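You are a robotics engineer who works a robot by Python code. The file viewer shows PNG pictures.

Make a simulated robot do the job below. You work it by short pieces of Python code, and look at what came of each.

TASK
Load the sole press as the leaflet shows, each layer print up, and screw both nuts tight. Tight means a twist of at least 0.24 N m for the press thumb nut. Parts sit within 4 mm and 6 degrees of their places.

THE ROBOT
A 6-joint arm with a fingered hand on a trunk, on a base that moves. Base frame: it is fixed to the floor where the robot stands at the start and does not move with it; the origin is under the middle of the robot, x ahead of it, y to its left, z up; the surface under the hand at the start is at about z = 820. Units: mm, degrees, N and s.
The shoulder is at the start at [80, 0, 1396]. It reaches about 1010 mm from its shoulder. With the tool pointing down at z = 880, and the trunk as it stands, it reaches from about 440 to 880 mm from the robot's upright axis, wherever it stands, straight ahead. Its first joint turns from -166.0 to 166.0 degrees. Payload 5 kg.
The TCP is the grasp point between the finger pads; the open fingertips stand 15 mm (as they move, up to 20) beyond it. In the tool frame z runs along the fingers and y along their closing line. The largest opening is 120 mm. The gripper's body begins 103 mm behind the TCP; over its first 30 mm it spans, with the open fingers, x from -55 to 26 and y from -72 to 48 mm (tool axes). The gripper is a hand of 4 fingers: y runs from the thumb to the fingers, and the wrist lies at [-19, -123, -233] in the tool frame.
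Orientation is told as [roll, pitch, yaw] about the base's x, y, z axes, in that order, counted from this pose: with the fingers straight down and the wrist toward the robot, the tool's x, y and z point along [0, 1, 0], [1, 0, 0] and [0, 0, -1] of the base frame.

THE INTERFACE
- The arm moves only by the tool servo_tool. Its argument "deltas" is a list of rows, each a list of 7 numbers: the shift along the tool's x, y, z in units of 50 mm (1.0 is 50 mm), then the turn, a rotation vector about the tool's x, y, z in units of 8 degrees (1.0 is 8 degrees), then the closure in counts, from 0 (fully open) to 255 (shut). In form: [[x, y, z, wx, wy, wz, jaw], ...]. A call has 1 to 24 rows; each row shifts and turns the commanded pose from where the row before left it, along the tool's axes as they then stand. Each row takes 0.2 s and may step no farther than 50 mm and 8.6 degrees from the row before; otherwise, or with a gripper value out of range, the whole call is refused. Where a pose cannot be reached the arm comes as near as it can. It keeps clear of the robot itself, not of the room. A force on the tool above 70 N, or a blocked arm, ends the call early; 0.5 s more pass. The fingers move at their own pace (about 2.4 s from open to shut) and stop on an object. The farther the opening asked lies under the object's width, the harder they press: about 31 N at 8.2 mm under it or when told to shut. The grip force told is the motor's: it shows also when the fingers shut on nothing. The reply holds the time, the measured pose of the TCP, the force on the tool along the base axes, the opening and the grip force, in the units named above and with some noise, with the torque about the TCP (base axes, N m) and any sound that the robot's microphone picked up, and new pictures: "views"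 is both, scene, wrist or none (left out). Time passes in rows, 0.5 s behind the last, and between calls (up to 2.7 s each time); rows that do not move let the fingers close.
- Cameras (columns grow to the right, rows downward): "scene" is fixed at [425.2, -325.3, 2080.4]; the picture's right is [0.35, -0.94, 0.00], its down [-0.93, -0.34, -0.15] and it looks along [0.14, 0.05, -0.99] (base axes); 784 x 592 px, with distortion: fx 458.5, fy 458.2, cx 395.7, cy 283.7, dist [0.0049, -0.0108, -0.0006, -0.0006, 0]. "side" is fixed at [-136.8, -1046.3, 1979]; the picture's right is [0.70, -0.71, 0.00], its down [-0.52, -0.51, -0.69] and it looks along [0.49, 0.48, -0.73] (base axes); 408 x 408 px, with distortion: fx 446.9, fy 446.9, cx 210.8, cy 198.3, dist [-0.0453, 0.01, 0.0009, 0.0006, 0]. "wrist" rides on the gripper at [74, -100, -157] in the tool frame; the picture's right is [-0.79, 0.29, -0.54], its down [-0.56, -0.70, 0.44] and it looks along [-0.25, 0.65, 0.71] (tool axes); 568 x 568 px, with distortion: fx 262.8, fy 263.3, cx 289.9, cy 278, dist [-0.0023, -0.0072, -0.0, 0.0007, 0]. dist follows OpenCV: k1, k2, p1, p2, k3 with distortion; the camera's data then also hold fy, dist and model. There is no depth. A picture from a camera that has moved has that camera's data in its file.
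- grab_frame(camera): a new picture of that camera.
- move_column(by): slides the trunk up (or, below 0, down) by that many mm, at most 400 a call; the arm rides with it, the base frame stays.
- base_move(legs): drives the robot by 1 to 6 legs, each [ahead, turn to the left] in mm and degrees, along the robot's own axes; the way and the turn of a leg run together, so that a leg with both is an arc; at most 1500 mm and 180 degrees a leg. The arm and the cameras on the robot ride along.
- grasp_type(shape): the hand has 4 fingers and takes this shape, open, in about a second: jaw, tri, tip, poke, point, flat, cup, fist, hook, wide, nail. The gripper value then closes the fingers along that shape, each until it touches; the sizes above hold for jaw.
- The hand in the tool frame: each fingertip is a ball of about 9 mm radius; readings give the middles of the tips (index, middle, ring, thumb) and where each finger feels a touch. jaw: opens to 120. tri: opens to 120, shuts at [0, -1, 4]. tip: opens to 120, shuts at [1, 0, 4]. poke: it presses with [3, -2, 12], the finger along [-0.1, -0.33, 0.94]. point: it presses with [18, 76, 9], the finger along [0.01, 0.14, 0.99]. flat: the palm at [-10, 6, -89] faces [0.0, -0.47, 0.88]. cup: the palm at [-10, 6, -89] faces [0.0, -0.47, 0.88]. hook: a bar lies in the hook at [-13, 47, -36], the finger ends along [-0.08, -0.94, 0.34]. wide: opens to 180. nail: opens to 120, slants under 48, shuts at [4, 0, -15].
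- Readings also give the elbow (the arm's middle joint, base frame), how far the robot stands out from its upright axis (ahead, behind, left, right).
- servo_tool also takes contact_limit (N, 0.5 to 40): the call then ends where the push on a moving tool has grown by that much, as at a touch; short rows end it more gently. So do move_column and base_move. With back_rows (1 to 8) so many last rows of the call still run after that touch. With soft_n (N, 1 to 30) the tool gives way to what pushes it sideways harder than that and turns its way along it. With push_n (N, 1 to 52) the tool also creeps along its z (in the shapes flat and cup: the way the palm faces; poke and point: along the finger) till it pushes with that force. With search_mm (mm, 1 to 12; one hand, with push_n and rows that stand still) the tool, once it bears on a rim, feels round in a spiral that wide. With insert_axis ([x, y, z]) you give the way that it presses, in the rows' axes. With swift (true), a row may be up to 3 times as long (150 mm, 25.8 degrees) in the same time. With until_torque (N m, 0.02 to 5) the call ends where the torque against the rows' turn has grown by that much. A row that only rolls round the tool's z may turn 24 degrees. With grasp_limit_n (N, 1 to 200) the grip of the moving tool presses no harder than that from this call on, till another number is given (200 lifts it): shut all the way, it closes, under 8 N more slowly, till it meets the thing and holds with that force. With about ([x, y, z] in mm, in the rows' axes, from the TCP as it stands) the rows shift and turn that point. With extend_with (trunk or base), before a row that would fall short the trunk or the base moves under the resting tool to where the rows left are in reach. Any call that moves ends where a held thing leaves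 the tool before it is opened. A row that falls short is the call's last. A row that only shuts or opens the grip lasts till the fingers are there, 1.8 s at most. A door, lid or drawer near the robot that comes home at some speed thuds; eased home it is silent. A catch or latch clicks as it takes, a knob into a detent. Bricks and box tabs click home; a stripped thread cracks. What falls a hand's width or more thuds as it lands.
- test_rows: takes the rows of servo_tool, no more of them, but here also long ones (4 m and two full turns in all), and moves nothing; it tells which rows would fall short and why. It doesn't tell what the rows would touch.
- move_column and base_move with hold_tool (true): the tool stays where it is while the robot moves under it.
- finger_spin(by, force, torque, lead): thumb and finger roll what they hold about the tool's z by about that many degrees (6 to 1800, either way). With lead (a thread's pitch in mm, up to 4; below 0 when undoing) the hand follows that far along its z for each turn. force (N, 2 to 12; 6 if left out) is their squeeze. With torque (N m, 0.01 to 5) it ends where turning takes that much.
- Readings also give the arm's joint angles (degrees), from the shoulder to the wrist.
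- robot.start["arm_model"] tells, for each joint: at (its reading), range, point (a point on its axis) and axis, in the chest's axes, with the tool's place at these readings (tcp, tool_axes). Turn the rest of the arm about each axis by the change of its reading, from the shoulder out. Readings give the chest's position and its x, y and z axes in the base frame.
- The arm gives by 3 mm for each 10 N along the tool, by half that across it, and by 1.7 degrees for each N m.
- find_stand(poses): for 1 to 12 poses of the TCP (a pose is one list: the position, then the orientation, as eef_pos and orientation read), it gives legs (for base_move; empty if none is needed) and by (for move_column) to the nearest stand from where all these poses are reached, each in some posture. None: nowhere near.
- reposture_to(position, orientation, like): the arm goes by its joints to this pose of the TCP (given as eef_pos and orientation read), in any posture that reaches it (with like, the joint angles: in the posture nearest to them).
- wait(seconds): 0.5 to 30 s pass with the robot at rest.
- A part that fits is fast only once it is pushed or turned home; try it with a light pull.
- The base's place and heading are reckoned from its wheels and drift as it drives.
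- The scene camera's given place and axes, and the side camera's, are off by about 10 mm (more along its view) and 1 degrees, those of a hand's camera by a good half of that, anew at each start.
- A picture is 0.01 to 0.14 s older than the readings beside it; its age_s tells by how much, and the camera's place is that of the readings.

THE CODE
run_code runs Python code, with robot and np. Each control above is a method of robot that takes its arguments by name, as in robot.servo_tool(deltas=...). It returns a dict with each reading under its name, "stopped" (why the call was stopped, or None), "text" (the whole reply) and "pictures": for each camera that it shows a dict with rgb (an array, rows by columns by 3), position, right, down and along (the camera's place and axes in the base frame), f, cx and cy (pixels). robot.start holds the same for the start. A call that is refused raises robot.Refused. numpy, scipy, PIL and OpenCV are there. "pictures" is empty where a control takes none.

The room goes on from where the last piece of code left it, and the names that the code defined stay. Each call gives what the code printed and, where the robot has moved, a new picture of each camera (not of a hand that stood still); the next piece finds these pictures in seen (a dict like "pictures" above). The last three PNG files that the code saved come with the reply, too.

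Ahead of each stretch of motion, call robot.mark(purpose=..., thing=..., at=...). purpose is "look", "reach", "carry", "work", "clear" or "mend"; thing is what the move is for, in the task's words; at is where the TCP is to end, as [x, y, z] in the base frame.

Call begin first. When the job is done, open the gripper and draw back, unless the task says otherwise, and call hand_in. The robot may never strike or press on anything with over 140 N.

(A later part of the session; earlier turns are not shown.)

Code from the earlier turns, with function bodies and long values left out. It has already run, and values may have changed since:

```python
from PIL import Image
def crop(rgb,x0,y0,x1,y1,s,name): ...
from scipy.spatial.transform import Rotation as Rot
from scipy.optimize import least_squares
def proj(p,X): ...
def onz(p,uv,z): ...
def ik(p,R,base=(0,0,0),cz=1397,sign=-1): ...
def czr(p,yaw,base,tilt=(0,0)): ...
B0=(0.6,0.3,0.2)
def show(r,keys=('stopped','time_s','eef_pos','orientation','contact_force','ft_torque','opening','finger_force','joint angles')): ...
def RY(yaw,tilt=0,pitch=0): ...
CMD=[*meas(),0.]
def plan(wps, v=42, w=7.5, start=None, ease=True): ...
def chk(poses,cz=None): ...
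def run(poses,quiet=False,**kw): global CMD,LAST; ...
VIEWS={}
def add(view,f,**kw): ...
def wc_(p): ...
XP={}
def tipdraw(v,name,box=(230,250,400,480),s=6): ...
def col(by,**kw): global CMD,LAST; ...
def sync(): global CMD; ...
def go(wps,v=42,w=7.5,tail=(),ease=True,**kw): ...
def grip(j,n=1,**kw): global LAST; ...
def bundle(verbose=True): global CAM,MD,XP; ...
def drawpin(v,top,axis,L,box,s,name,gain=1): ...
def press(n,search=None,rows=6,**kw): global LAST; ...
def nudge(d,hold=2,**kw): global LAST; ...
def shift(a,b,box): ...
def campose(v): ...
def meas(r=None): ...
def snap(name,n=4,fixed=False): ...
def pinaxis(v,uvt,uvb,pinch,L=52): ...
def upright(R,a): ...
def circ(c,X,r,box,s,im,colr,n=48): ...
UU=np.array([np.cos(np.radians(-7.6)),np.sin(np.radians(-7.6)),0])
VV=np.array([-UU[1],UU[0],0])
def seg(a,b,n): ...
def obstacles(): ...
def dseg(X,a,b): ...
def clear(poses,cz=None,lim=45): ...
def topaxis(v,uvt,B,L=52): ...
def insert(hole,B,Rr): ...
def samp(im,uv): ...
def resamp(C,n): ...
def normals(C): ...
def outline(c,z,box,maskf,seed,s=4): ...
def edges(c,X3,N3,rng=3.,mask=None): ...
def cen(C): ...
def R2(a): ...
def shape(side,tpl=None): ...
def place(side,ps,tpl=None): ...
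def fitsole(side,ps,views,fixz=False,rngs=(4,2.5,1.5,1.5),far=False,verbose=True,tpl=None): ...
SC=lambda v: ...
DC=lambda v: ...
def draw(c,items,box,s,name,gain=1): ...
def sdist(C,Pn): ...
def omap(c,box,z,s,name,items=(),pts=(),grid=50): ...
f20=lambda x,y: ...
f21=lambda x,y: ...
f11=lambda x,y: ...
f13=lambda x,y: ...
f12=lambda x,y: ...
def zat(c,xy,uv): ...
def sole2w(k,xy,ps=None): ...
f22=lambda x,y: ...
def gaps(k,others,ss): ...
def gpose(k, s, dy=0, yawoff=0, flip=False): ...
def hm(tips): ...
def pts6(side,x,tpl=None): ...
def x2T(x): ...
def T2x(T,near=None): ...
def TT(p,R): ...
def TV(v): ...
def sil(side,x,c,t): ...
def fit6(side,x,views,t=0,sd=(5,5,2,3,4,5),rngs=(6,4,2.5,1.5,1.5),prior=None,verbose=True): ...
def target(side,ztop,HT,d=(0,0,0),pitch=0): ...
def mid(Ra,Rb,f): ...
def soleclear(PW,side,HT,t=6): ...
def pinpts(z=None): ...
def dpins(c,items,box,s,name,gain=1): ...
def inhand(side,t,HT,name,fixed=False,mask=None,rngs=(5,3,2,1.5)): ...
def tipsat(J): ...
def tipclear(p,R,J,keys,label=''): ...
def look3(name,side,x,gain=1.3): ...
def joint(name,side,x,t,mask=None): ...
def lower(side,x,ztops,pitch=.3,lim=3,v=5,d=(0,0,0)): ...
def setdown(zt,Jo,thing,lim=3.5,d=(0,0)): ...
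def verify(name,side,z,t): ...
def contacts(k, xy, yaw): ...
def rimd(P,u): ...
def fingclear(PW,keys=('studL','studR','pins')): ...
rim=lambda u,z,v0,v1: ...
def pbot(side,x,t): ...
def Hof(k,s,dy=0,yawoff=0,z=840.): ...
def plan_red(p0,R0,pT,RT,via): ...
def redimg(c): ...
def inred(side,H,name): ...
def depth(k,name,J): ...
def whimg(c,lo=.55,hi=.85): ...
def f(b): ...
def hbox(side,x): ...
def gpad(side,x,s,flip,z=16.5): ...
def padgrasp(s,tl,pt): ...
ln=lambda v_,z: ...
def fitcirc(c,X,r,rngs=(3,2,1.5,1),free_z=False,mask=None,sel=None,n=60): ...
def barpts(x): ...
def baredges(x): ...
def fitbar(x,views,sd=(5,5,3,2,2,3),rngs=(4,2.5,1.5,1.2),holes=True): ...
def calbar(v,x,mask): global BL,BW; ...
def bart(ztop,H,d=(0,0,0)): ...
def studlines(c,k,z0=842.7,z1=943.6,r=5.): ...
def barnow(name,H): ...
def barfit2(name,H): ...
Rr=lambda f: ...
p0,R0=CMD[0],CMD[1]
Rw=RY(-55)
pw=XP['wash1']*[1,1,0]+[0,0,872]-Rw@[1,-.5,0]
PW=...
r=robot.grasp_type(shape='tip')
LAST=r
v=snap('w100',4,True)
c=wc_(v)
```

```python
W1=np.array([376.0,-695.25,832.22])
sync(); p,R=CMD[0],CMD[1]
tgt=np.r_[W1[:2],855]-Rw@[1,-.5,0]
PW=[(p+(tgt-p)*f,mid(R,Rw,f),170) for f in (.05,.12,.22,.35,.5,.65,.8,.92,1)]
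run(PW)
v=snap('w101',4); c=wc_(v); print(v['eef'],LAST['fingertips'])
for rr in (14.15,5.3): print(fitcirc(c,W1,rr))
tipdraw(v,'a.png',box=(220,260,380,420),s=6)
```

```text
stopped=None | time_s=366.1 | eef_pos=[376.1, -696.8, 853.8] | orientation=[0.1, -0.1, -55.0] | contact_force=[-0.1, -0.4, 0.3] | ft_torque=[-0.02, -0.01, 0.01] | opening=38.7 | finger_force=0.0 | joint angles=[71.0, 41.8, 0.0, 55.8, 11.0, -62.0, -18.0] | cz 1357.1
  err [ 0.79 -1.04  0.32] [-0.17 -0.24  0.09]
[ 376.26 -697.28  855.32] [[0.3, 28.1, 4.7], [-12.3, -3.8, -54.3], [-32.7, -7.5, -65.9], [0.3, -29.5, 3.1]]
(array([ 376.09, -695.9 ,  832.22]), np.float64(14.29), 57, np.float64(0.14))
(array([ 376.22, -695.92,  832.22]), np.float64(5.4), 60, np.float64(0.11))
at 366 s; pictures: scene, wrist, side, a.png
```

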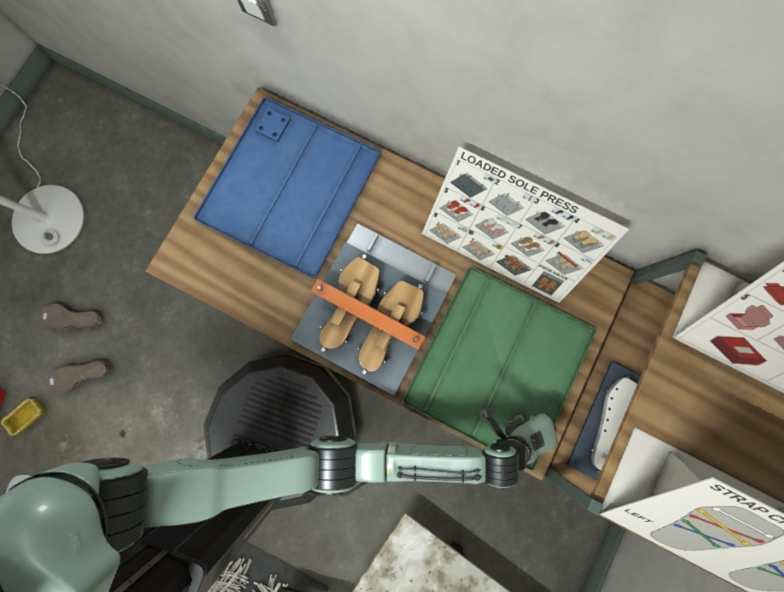

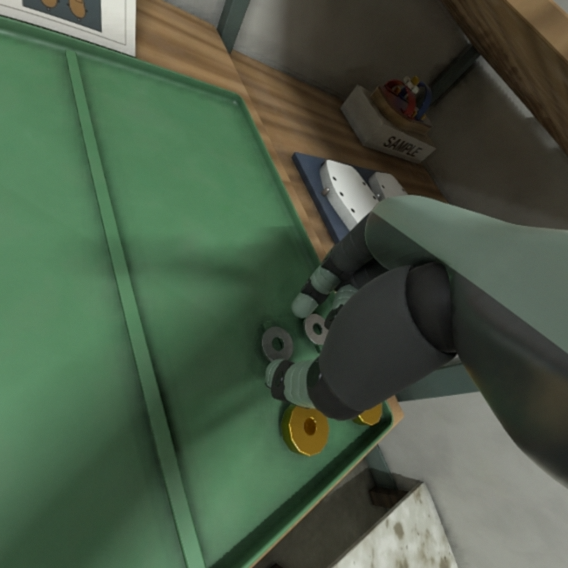

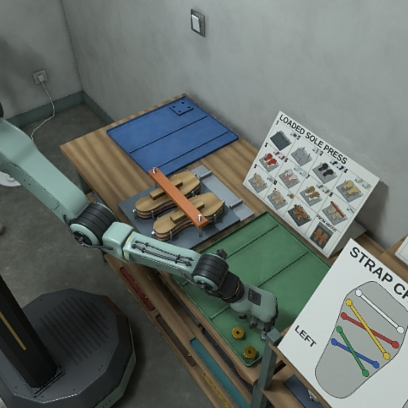

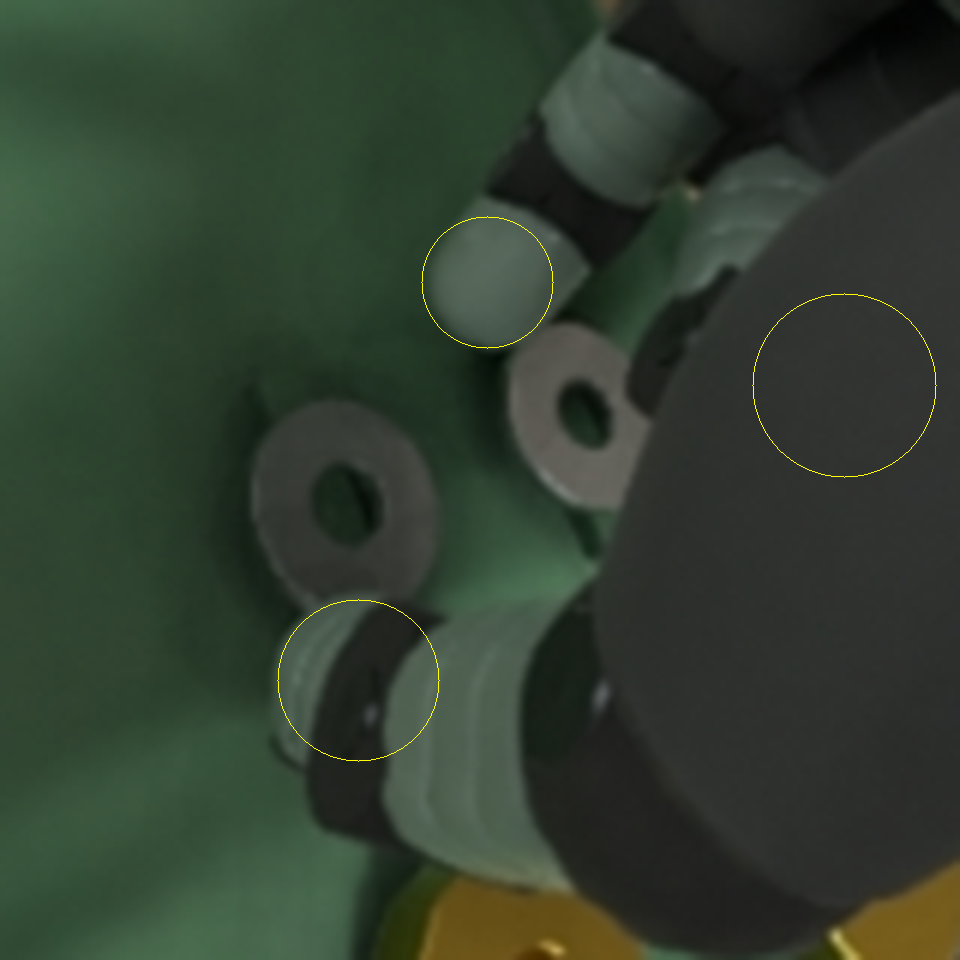

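```python
col(-19.5,contact_limit=1.5); print(LAST['text'].split('joint angles')[0])
v=snap('w102',4); c=wc_(v); print(v['eef'],LAST['fingertips'])
for rr in (14.15,5.3):
    f=fitcirc(c,W1,rr); print(f, v['R'].T@(f[0]-v['eef']))
tipdraw(v,'a.png',box=(220,260,380,420),s=6)
```

```text
stopped=the force on the tool changed by as much as was asked; the commanded pose is now the measured one | time_s=367.9 | eef_pos=[377.7, -698.9, 838.7] | orientation=[0.1, -0.1, -55.0] | contact_force=[-0.1, 0.5, 0.4] | ft_torque=[-0.01, -0.02, 0.04] | opening=38.9 | finger_force=0.0 | joint angles=[71.0, 41.9, 0.0, 55.7, 11.0, -61.9, -18.0] | cz 1343.0
  err [ 1.79 -1.67  4.44]
time_s: 367.9
eef_pos: [377.7, -698.9, 838.7]
orientation: [0.1, -0.1, -55.0]
contact_force: [-0.1, 0.5, 0.4]
ft_torque: [-0.01, -0.02, 0.04]
opening: 38.9
finger_force: 0.0
shape: tip
fingertips: [[0.3, 28.1, 4.7], [-12.3, -3.8, -54.3], [-32.7, -7.5, -65.9], [0.3, -29.5, 3.1]]

[ 377.25 -697.9   839.94] [[0.3, 28.1, 4.7], [-12.3, -3.8, -54.3], [-32.7, -7.5, -65.9], [0.3, -29.5, 3.1]]
(array([ 377.14, -695.67,  832.22]), np.float64(14.23), 57, np.float64(0.12)) [ 1.16 -1.95  7.71]
(array([ 377.23, -695.64,  832.22]), np.float64(5.33), 60, np.float64(0.07)) [ 1.26 -1.91  7.71]
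at 368 s; pictures: scene, wrist, side, a.png
```

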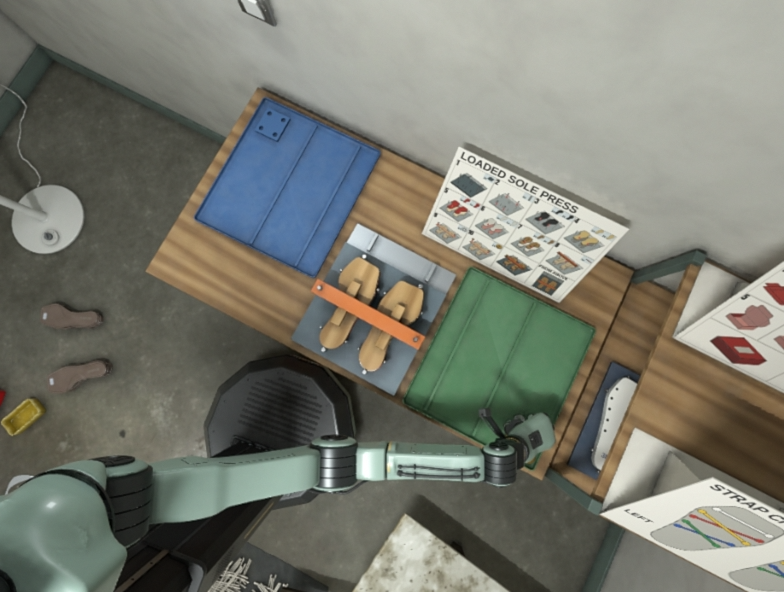

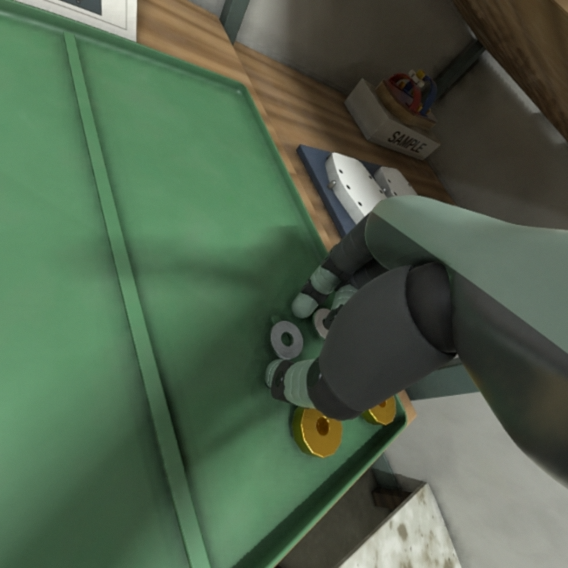

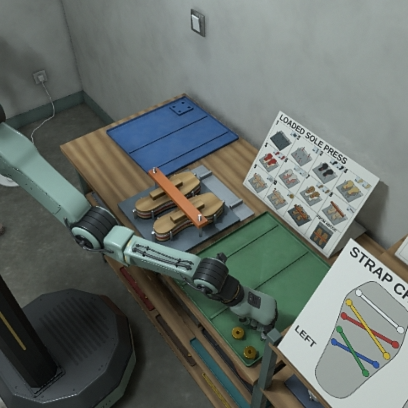

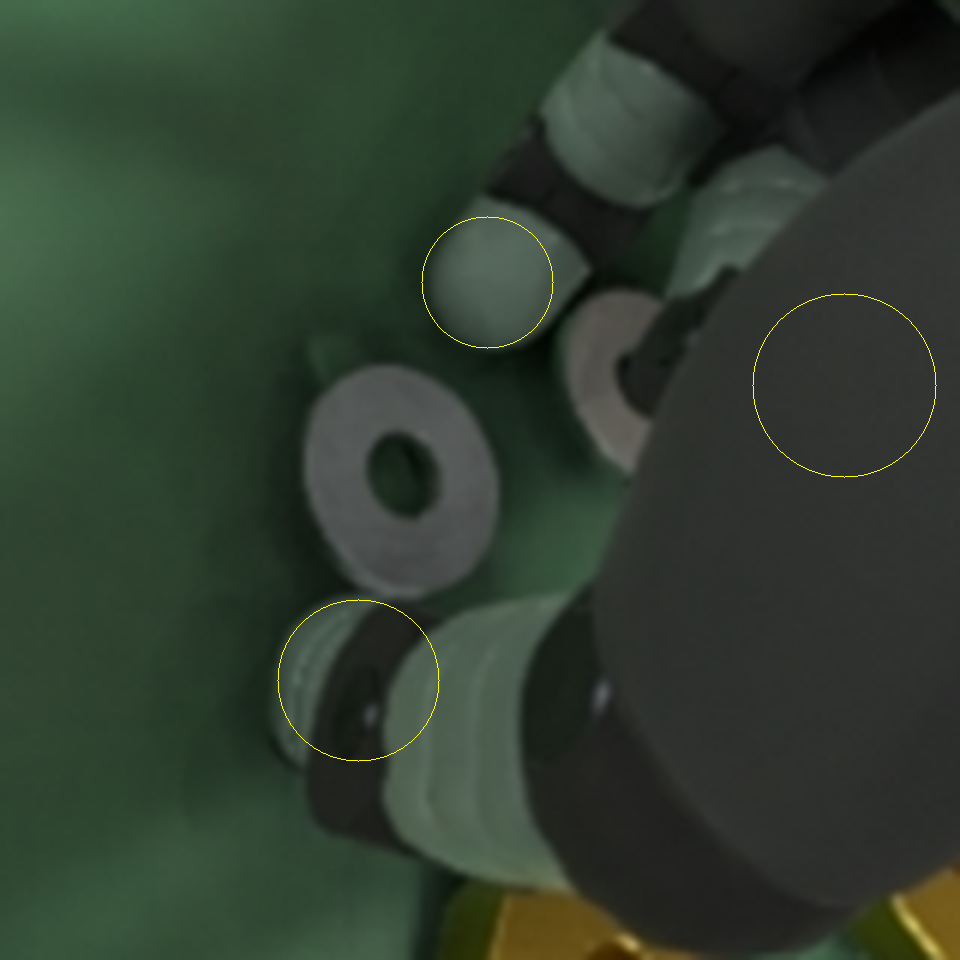

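```python
r=robot.wait(seconds=0.5); print(r['text'])
```

```text
time_s: 368.4
eef_pos: [377.6, -698.8, 838.8]
orientation: [0.1, -0.1, -55.0]
contact_force: [0.2, -0.7, 0.4]
mean force: [-0.38, 0.0, 0.48]
ft_torque: [-0.02, 0.01, 0.01]
opening: 38.9
finger_force: 0.0
shape: tip
fingertips: [[0.3, 28.1, 4.7], [-12.3, -3.8, -54.3], [-32.7, -7.5, -65.9], [0.3, -29.5, 3.1]]
touch: [[3.4, 30.9, 16.1], -, -, -]
joint angles: [71.0, 41.9, 0.0, 55.7, 11.0, -61.9, -18.0]
elbow: [177.2, -284.0, 1068.3]
trunk travel left (down, up): [-625.0, 215.0]
robot x, y, heading: [0.6, 0.3, 0.2]
stands out: [426.0, 296.0, 338.0, 764.0]
chest position: [0.3, -0.4, 1343.0]
chest axes: [[1.0, 0.0, 0.0], [0.0, 1.0, 0.0002], [0.0, -0.0002, 1.0]]
at 368 s; pictures: scene, wrist, side
```

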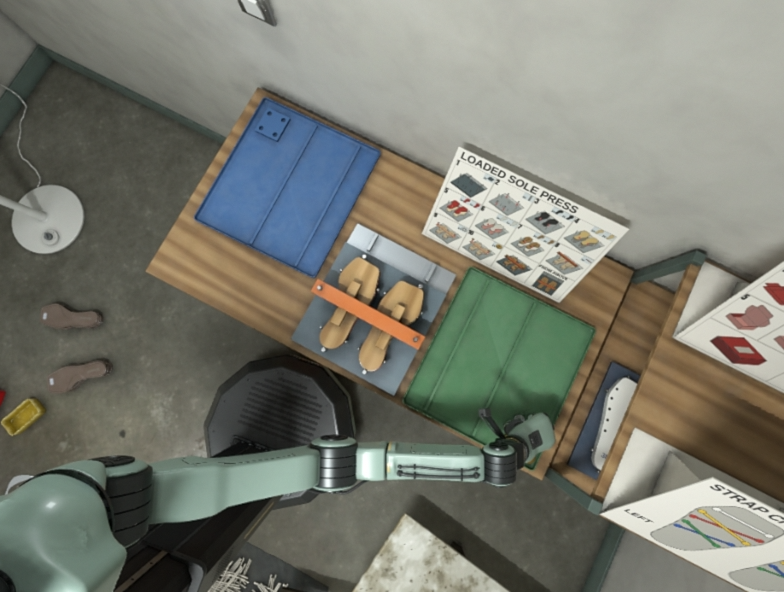

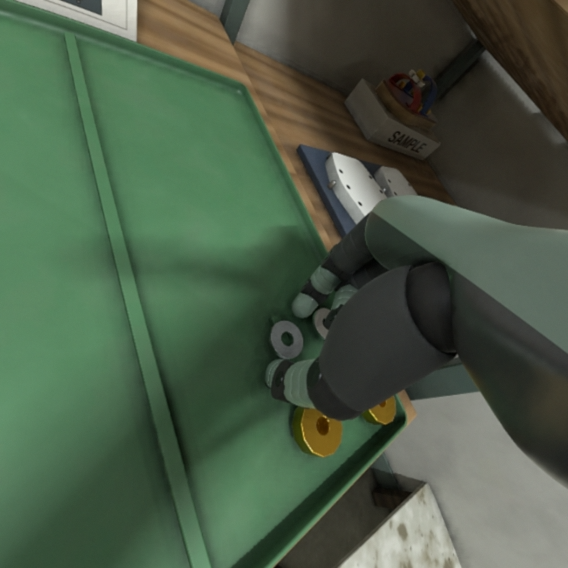

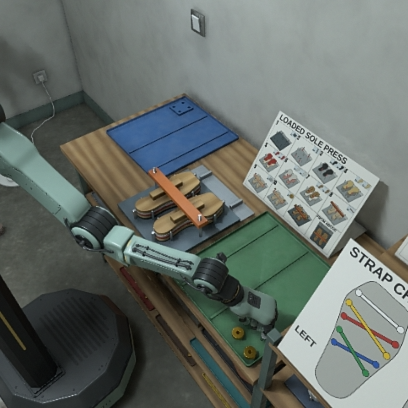

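```python
r=robot.servo_tool(deltas=[[0,0,0,-1/8,0,0,170]]*2+[[0,0,0,0,0,0,170]]*2,about=[0.3,30,16]); LAST=r; sync(); print(r['text'].split('joint angles')[0])
v=snap('w103',4); c=wc_(v); print(v['eef'],LAST['fingertips'])
for rr in (14.15,5.3):
    f=fitcirc(c,W1,rr); print(f, v['R'].T@(f[0]-v['eef']))
print([v['eef']+v['R']@t for t in np.array(r['fingertips'])[[0,3]]])
tipdraw(v,'a.png',box=(220,260,380,420),s=6)
```

```text
time_s: 369.4
eef_pos: [376.7, -698.4, 840.7]
orientation: [0.1, -2.1, -55.0]
contact_force: [0.0, -0.2, 2.1]
mean force: [-0.2, 0.57, 2.78]
ft_torque: [0.09, 0.04, -0.01]
opening: 39.7
finger_force: 0.0
shape: tip
fingertips: [[0.3, 28.1, 4.7], [-12.3, -3.8, -54.3], [-32.7, -7.5, -65.9], [0.3, -29.5, 3.1]]
touch: [-, -, -, [4.6, -34.0, 14.8]]

[ 376.82 -697.18  840.43] [[0.3, 28.1, 4.7], [-12.3, -3.8, -54.3], [-32.7, -7.5, -65.9], [0.3, -29.5, 3.1]]
(array([ 376.94, -696.07,  832.22]), np.float64(14.23), 56, np.float64(0.11)) [ 0.72 -1.15  8.17]
(array([ 377.03, -696.05,  832.22]), np.float64(5.36), 60, np.float64(0.09)) [ 0.8  -1.11  8.18]
[array([ 393.3 , -720.14,  836.81]), array([ 360.21, -672.97,  836.2 ])]
at 369 s; pictures: scene, wrist, side, a.png
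```

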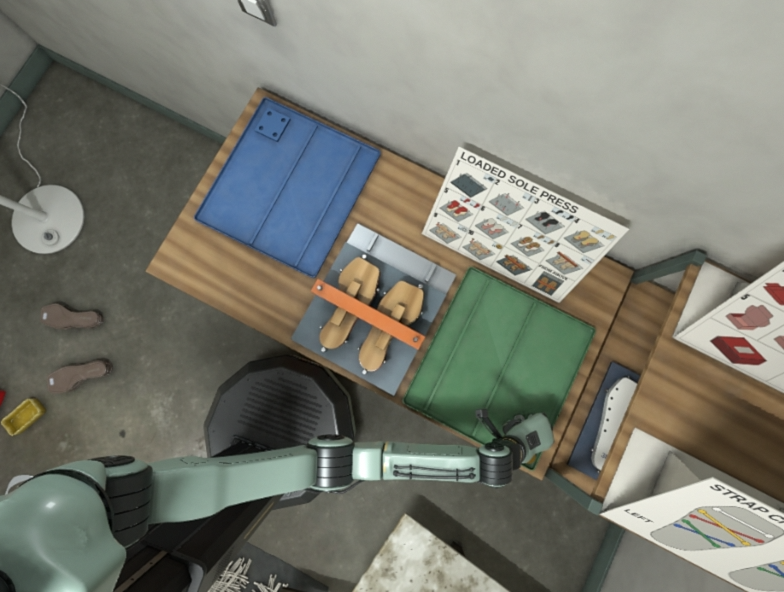

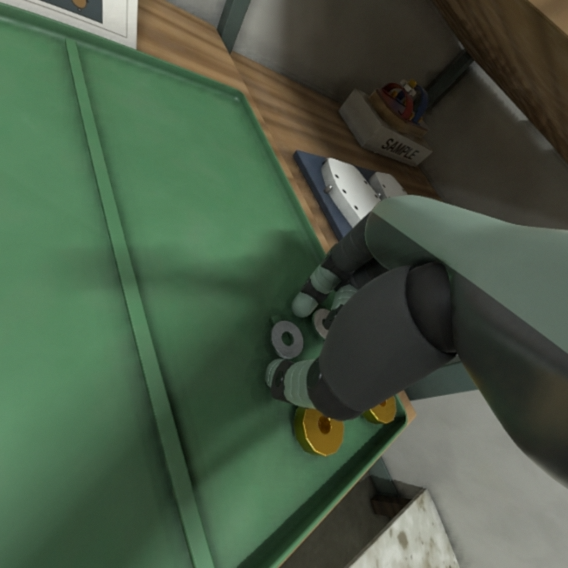

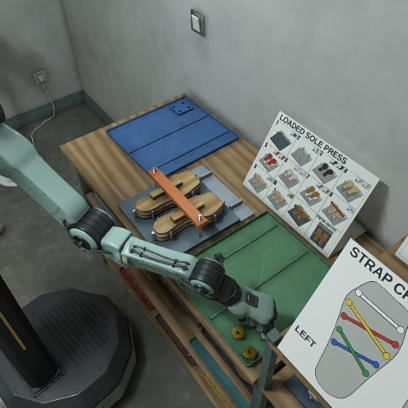

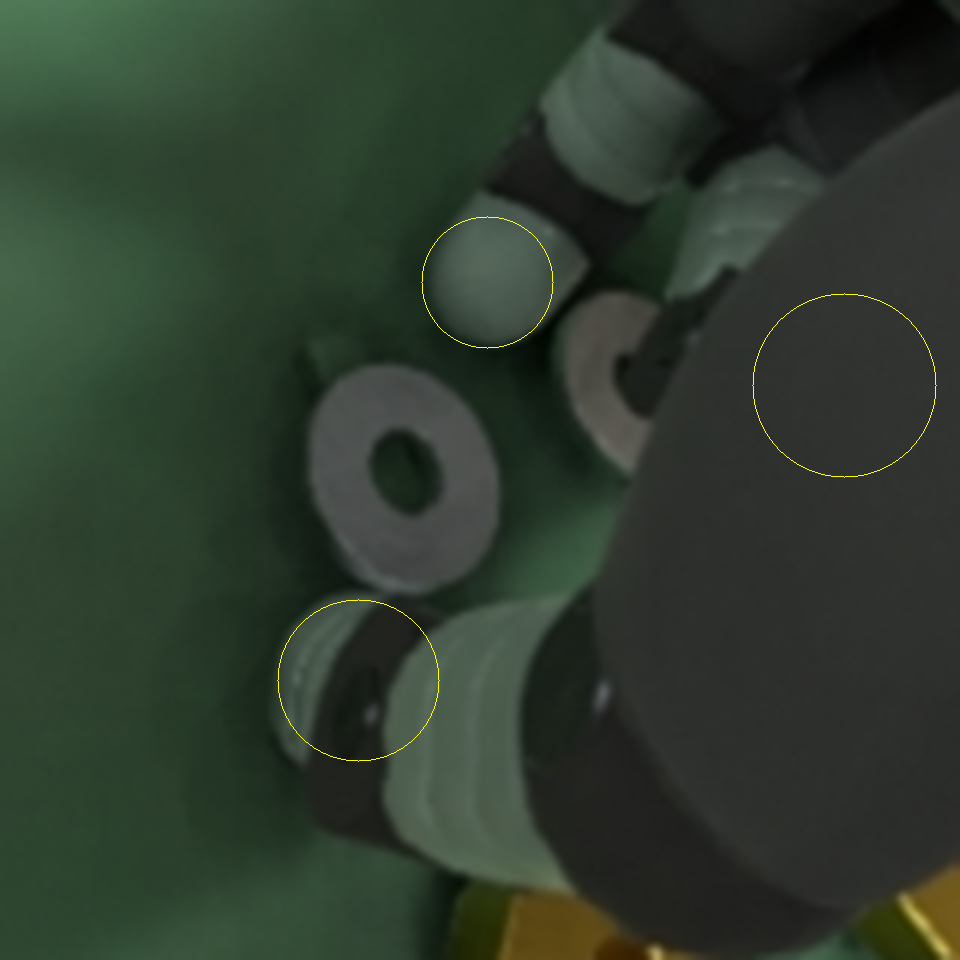

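```python
r=robot.servo_tool(deltas=[[0,0,0,0,0,0,255]]*4,grasp_limit_n=6,push_n=2); LAST=r; CMD[2]=255; sync(); print(r['text'].split('joint angles')[0])
v=snap('w104',4); c=wc_(v); print(v['eef'],LAST['fingertips'])
for rr in (14.15,5.3):
    f=fitcirc(c,W1,rr); print(f, v['R'].T@(f[0]-v['eef']))
tipdraw(v,'a.png',box=(220,260,380,420),s=6)
```

```text
time_s: 371.5
eef_pos: [375.2, -697.3, 840.4]
orientation: [0.1, -2.2, -55.0]
contact_force: [-0.1, -0.8, 1.0]
mean force: [-0.67, -0.21, 2.21]
ft_torque: [-0.01, 0.01, 0.02]
opening: 14.3
finger_force: 4.9
shape: tip
fingertips: [[1.5, 13.5, 4.6], [-11.1, -4.3, -63.1], [-33.3, -6.3, -72.3], [0.5, -16.5, 2.7]]
touch: [[5.5, 11.6, 12.0], -, -, [2.0, -9.8, 4.2]]

[ 374.96 -696.7   841.81] [[1.5, 13.5, 4.6], [-11.1, -4.3, -63.1], [-33.3, -6.3, -72.3], [0.5, -16.5, 2.7]]
(array([ 376.77, -691.98,  832.22]), np.float64(13.73), 24, np.float64(0.31)) [ 4.19 -3.21  9.47]
(array([ 377.51, -695.89,  832.22]), np.float64(5.37), 39, np.float64(0.15)) [2.53 0.41 9.61]
at 372 s; pictures: scene, wrist, side, a.png
```

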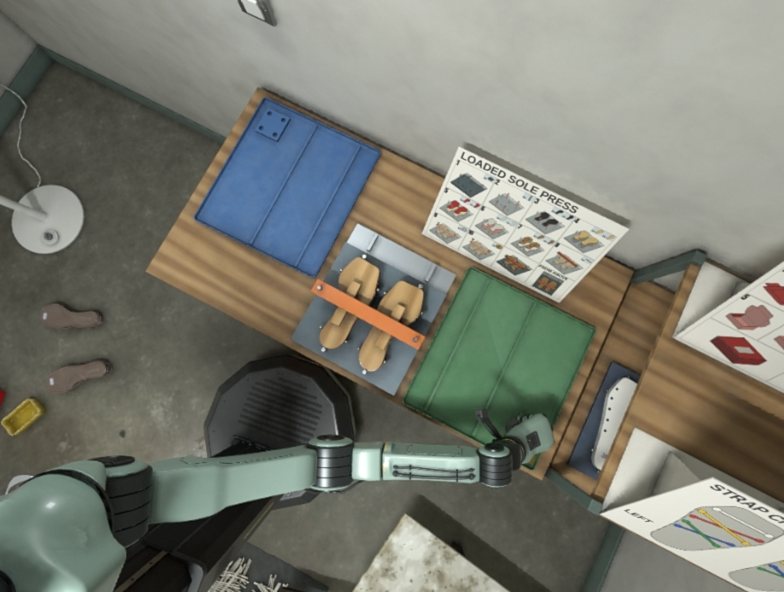

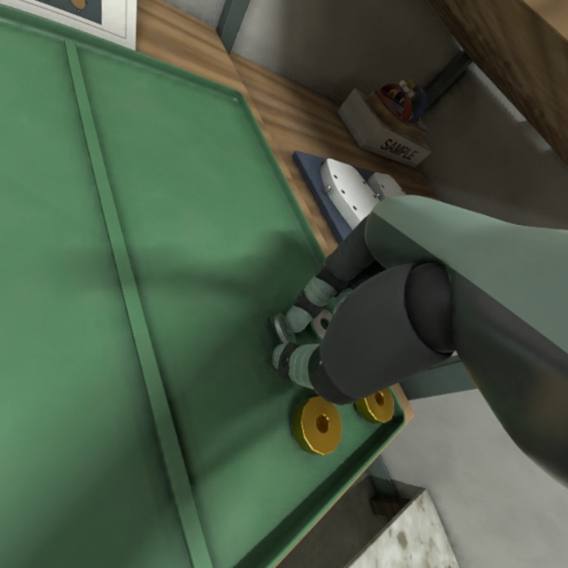

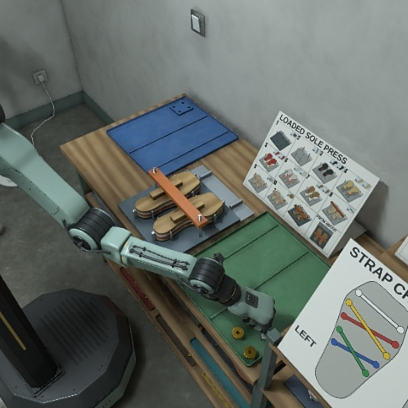

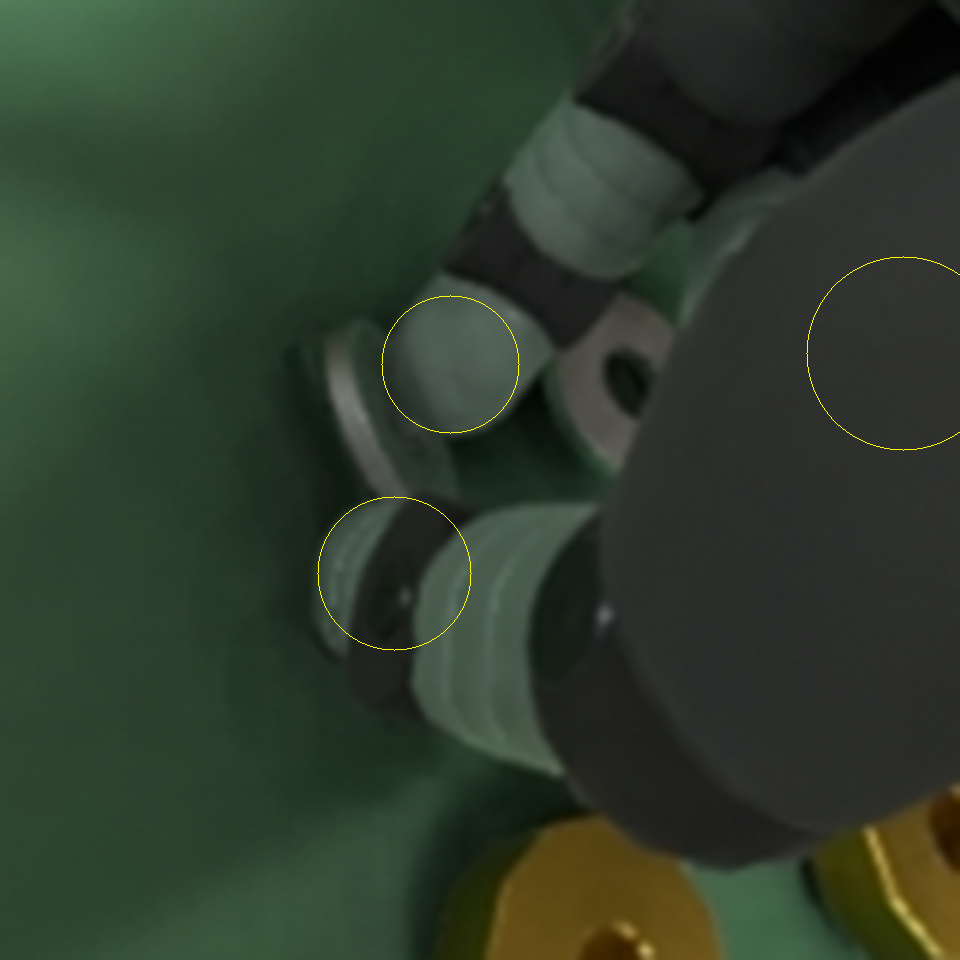

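```python
v=snap('w104',10); c=wc_(v)
im=crop(np.clip(v['rgb']*2.0,0,255).astype(np.uint8),255,300,325,370,14,'a.png')
print(v['eef'],v['R'])
for n in ('w100','w103'):
    vv=VIEWS[n]; uv=proj(wc_(vv),W1).astype(int); crop(np.clip(vv['rgb']*2.0,0,255).astype(np.uint8),uv[0]-35,uv[1]-35,uv[0]+35,uv[1]+35,14,n+'.png')
```

```text
[ 374.96 -696.7   841.81] [[ 0.82  0.57  0.02]
 [ 0.58 -0.82 -0.03]
 [ 0.    0.04 -1.  ]]
at 372 s; pictures: a.png, w100.png, w103.png
```

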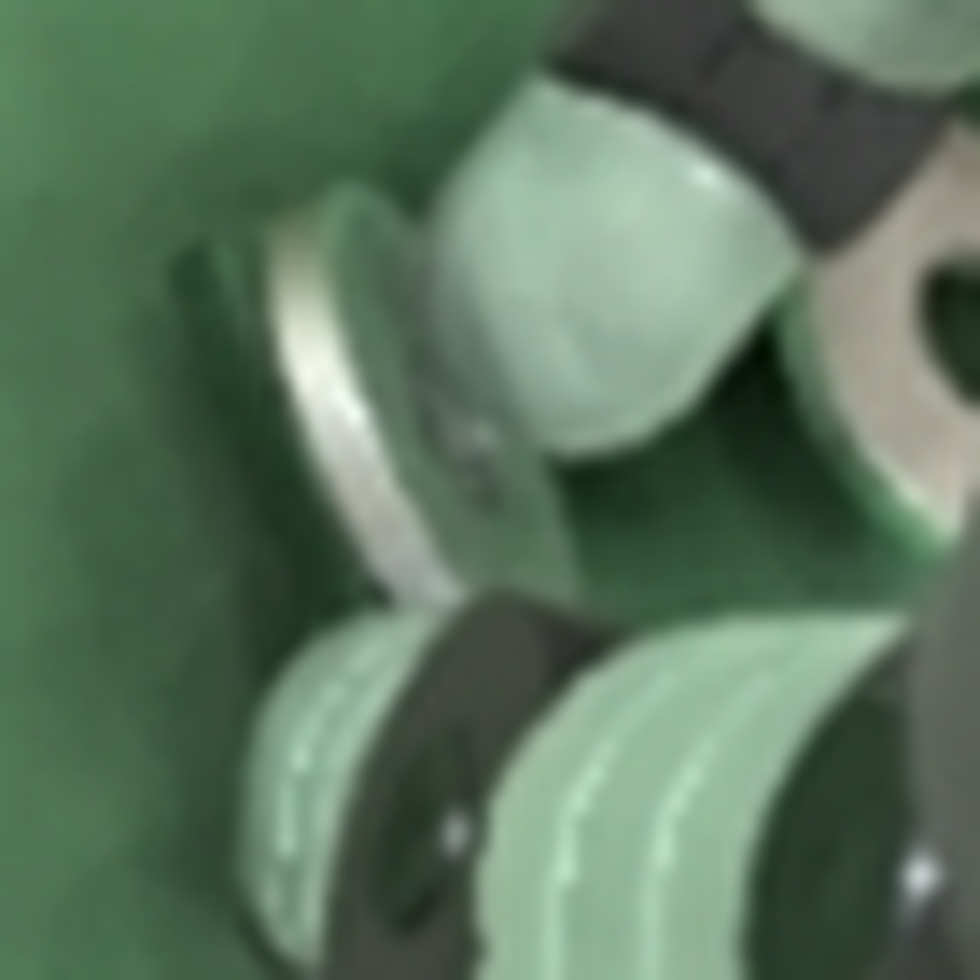

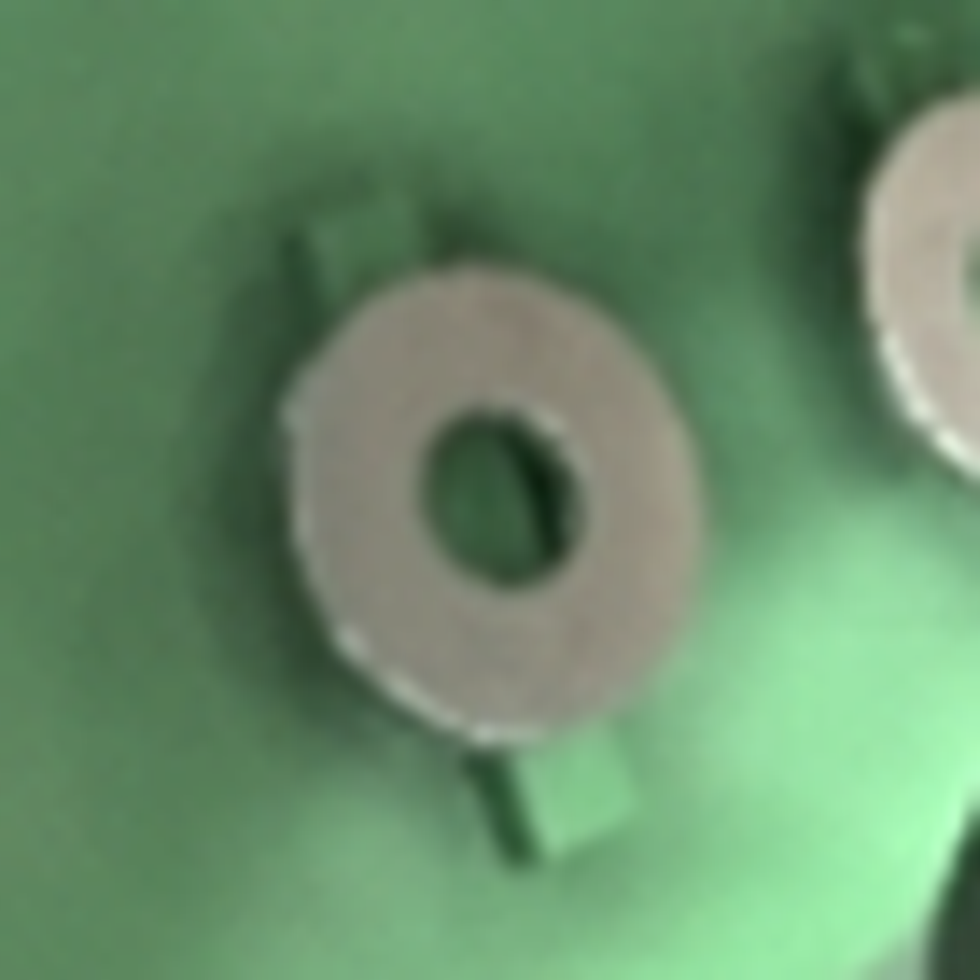

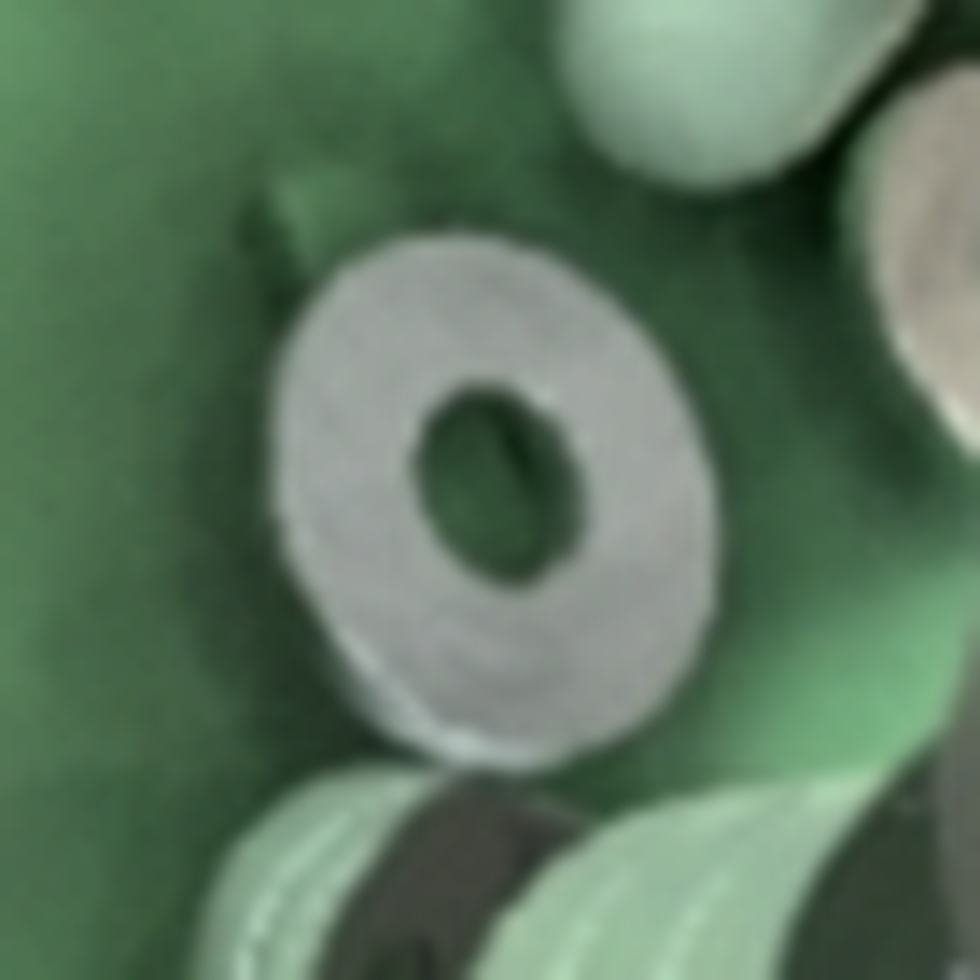

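```python
f=lambda L:np.array(L,float)/14-.5+[255,300]
top=f([(320,240),(330,320),(370,420),(420,530),(465,600),(350,185),(400,215),(550,480),(580,590)]); bot=f([(270,260),(280,370),(330,490),(395,595)])
aa=np.linspace(0,6.283,720)
def wring(x,dz,r=14):
    Rr=Rot.from_rotvec(UU*np.radians(x[3])+VV*np.radians(x[4])).as_matrix(); return x[:3]+np.c_[r*np.cos(aa),r*np.sin(aa),aa*0+dz]@Rr.T
def res_(x):
    A=proj(c,wring(x,0)); B=proj(c,wring(x,-x[5]))
    return np.r_[[np.min(np.linalg.norm(A-p,axis=1)) for p in top],[np.min(np.linalg.norm(B-p,axis=1)) for p in bot],(x[2]-833.5)*.3]
s=least_squares(res_,np.r_[W1+[0,0,1],30,0,2.5]); x=s.x; print(x,np.round(s.fun,2),'du,dv',(x[:3]-W1)@UU,(x[:3]-W1)@VV, wring(x,-x[5])[:,2].min())
draw(c,[wring(x,0),wring(x,-x[5]),wring(x,0,5.3)],(255,300,325,370),14,'a.png',2)
# rib geometry from w100
c0=wc_(VIEWS['w100']); uv=proj(c0,W1).astype(int); g=lambda L:np.array(L,float)/14-.5+uv-35
for z in (829,829.7):
    P=onz(c0,g([(305,225),(410,190),(545,862),(640,810)]),z)-W1; print(z,np.round(np.c_[P@UU,P@VV],1))
P=onz(c0,g([(510,865)]),824)-W1; print(np.round(np.c_[P@UU,P@VV],1))
```

```text
[ 380.92 -699.27  833.61   34.74    0.17    3.22] [0.03 0.14 0.28 0.08 0.16 0.07 0.04 0.15 0.11 0.14 0.34 0.06 0.26 0.03] du,dv 5.405191208702518 -3.332207226460961 822.9828328375838
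829 [[ 19.7   3.9]
 [ 19.8  -4. ]
 [-20.    4.2]
 [-19.7  -3.2]]
829.7 [[ 19.6   4.4]
 [ 19.7  -3.6]
 [-20.    4.6]
 [-19.6  -2.7]]
[[-19.5   3.5]]
at 372 s; pictures: a.png
```

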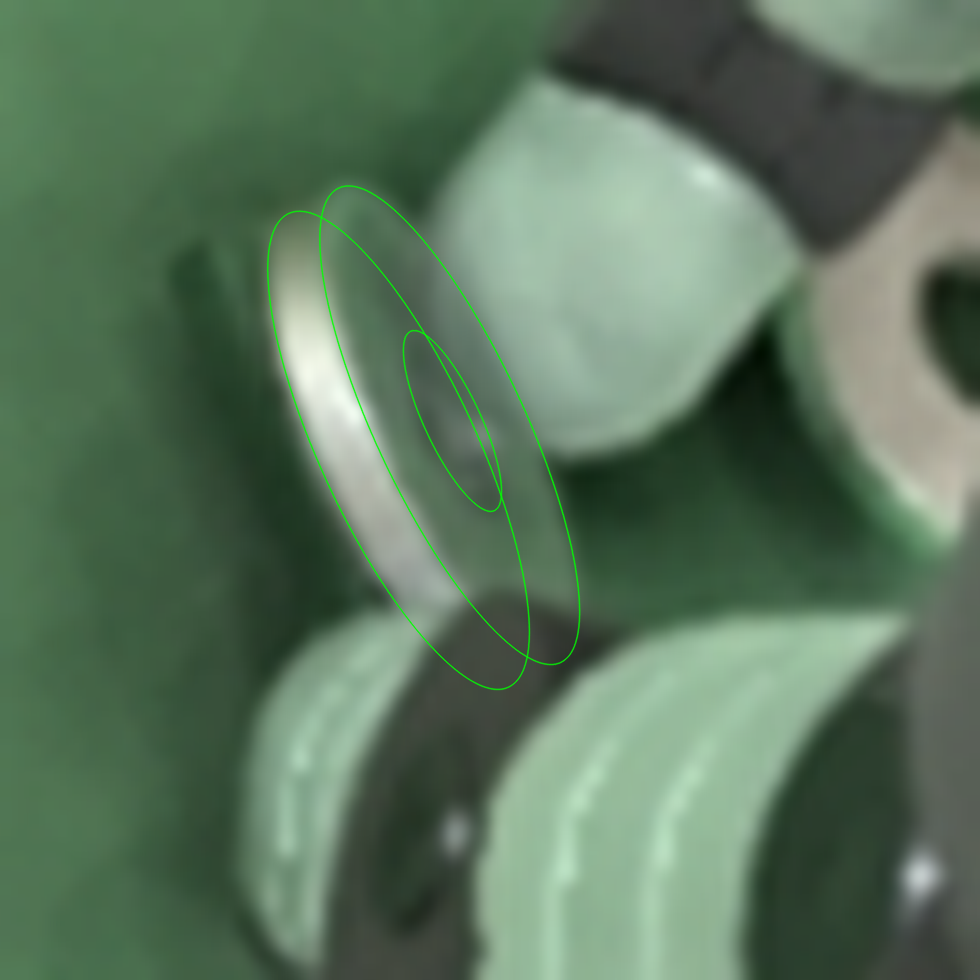

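```python
robot.mark(purpose='mend',thing='washer',at=[380.,-696.,858.])
sync(); p,R=CMD[0],CMD[1]
tgt=W1*[1,1,0]+UU*5.4+VV*1.5+[0,0,858]-Rw@[1,-.5,0]
PW=[(p,R,205),(p+[0,0,.4],R,185),(p+[0,0,1],R,160),(p+[0,0,6],R,150),((p+tgt)/2+[0,0,3],mid(R,Rw,.5),150),(tgt,Rw,150)]
run(PW)
v=snap('w105',4); c=wc_(v); print(v['eef'],LAST['fingertips'])
Wn=W1+UU*5.4+VV*1.5
for rr in (14.15,5.3):
    f_=fitcirc(c,Wn,rr); print(f_, (f_[0]-W1)@UU,(f_[0]-W1)@VV)
tipdraw(v,'a.png',box=(220,260,380,420),s=6)
```

```text
stopped=None | time_s=375.0 | eef_pos=[380.9, -694.9, 856.6] | orientation=[0.0, 0.2, -55.1] | contact_force=[-0.3, 0.4, 0.3] | ft_torque=[0.02, -0.03, 0.03] | opening=49.3 | finger_force=0.1 | joint angles=[70.4, 42.2, 0.0, 58.1, 10.0, -64.9, -16.7] | cz 1343.0
  err [ 0.1  -0.69 -0.97] [ 0.02  0.19 -0.03]
[ 381.12 -696.15  857.03] [[1.1, 33.3, 5.5], [-10.9, -4.3, -57.0], [-32.6, -8.6, -65.3], [0.5, -35.0, 2.8]]
(array([ 381.07, -692.03,  832.22]), np.float64(15.28), 23, np.float64(0.31)) 4.594939949804509 3.86159118044794
(array([ 382.45, -696.78,  832.22]), np.float64(5.23), 43, np.float64(0.36)) 6.596328341748661 -0.6620287657815944
at 375 s; pictures: scene, wrist, side, a.png
```

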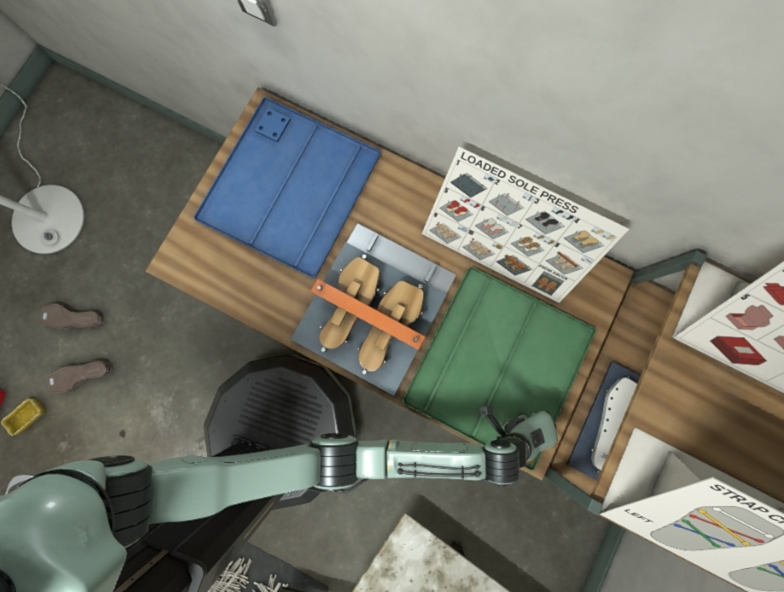

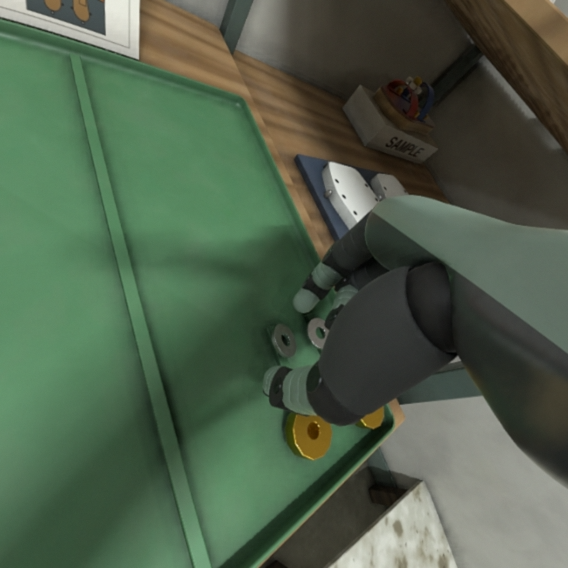

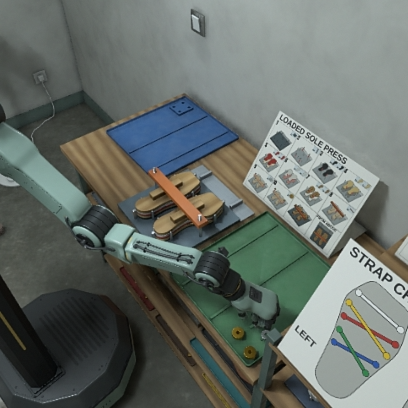

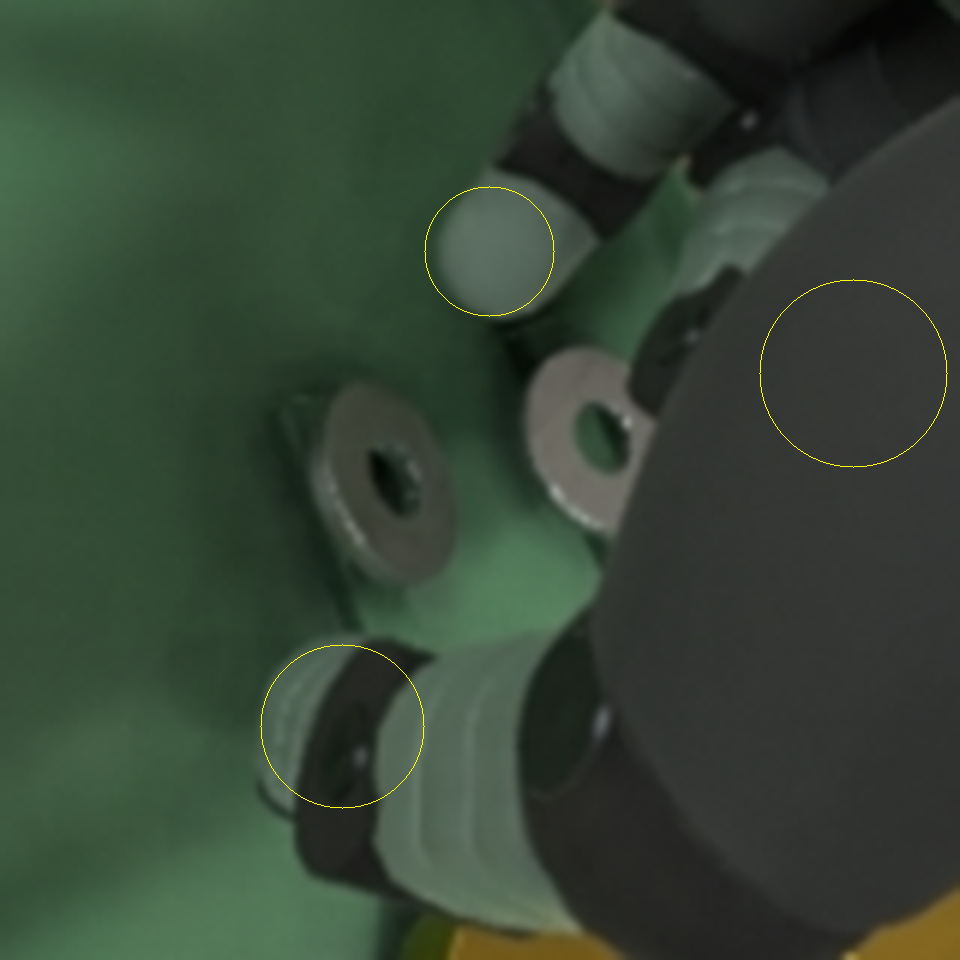

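```python
v=snap('w105',10,True); c=wc_(v)
aa60=np.linspace(0,6.283,60,endpoint=False); N60=np.c_[np.cos(aa60),np.sin(aa60),0*aa60]
def wR(x): return Rot.from_rotvec(UU*np.radians(x[3])+VV*np.radians(x[4])).as_matrix()
def wpts(x,r,dz=0): return x[:3]+(N60*r+[0,0,dz])@wR(x).T
def fitwash(c,x,prior,rngs=(2.5,1.5,1,1),ro=14.15,ri=5.3,mask=None,th=3):
    x=np.array(x,float)
    for rng in rngs:
        N=N60@wR(x).T; d=c['position']-x[:3]; d/=np.linalg.norm(d); fac=N@d
        obs=[]
        for r,dz,sel in ((ro,0,fac<2),(ri,0,fac<2)):
            e,nn,ok=edges(c,wpts(x,r,dz),N,rng,mask); obs.append((r,dz,e,nn,ok&sel))
        s=least_squares(lambda y:np.r_[np.concatenate([np.sum((proj(c,wpts(y,r,dz))-e)*nn,1)[ok] for r,dz,e,nn,ok in obs]),prior(y)],x,loss='cauchy',f_scale=.3); x=s.x
    return x,[int(o[4].sum()) for o in obs],np.median(abs(s.fun)).round(2)
x,n_,m_=fitwash(c,np.r_[W1+UU*5.4-VV*5.5+[0,0,-.5],20,0],lambda y:[(wpts(y,14,-3)[:,2].min()-824)*3])
print(x,n_,m_,'du,dv',(x[:3]-W1)@UU,(x[:3]-W1)@VV); XW=x
print('wash2',fitcirc(c,XP['wash2'],5.3))
P=onz(c,np.array([[220+280/6,260+410/6]]),829)-W1; print('rib corner',P@UU,P@VV)
uv=proj(c,x[:3]).astype(int); draw(c,[wpts(x,14.15),wpts(x,14.15,-3),wpts(x,5.3)]+[W1*[1,1,0]+np.array([UU*u+VV*w+[0,0,829] for u,w in ((20,4),(20,-4),(-20,-4),(-20,4))])],(uv[0]-35,uv[1]-35,uv[0]+35,uv[1]+35),14,'a.png',2)
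```

```text
[ 380.75 -702.28  831.61   20.01    1.4 ] [38, 31] 0.26 du,dv 5.63594477755367 -6.341303232714929
wash2 (array([ 370.  , -742.07,  832.18]), np.float64(5.31), 60, np.float64(0.11))
rib corner [19.49] [2.12]
at 375 s; pictures: a.png
```

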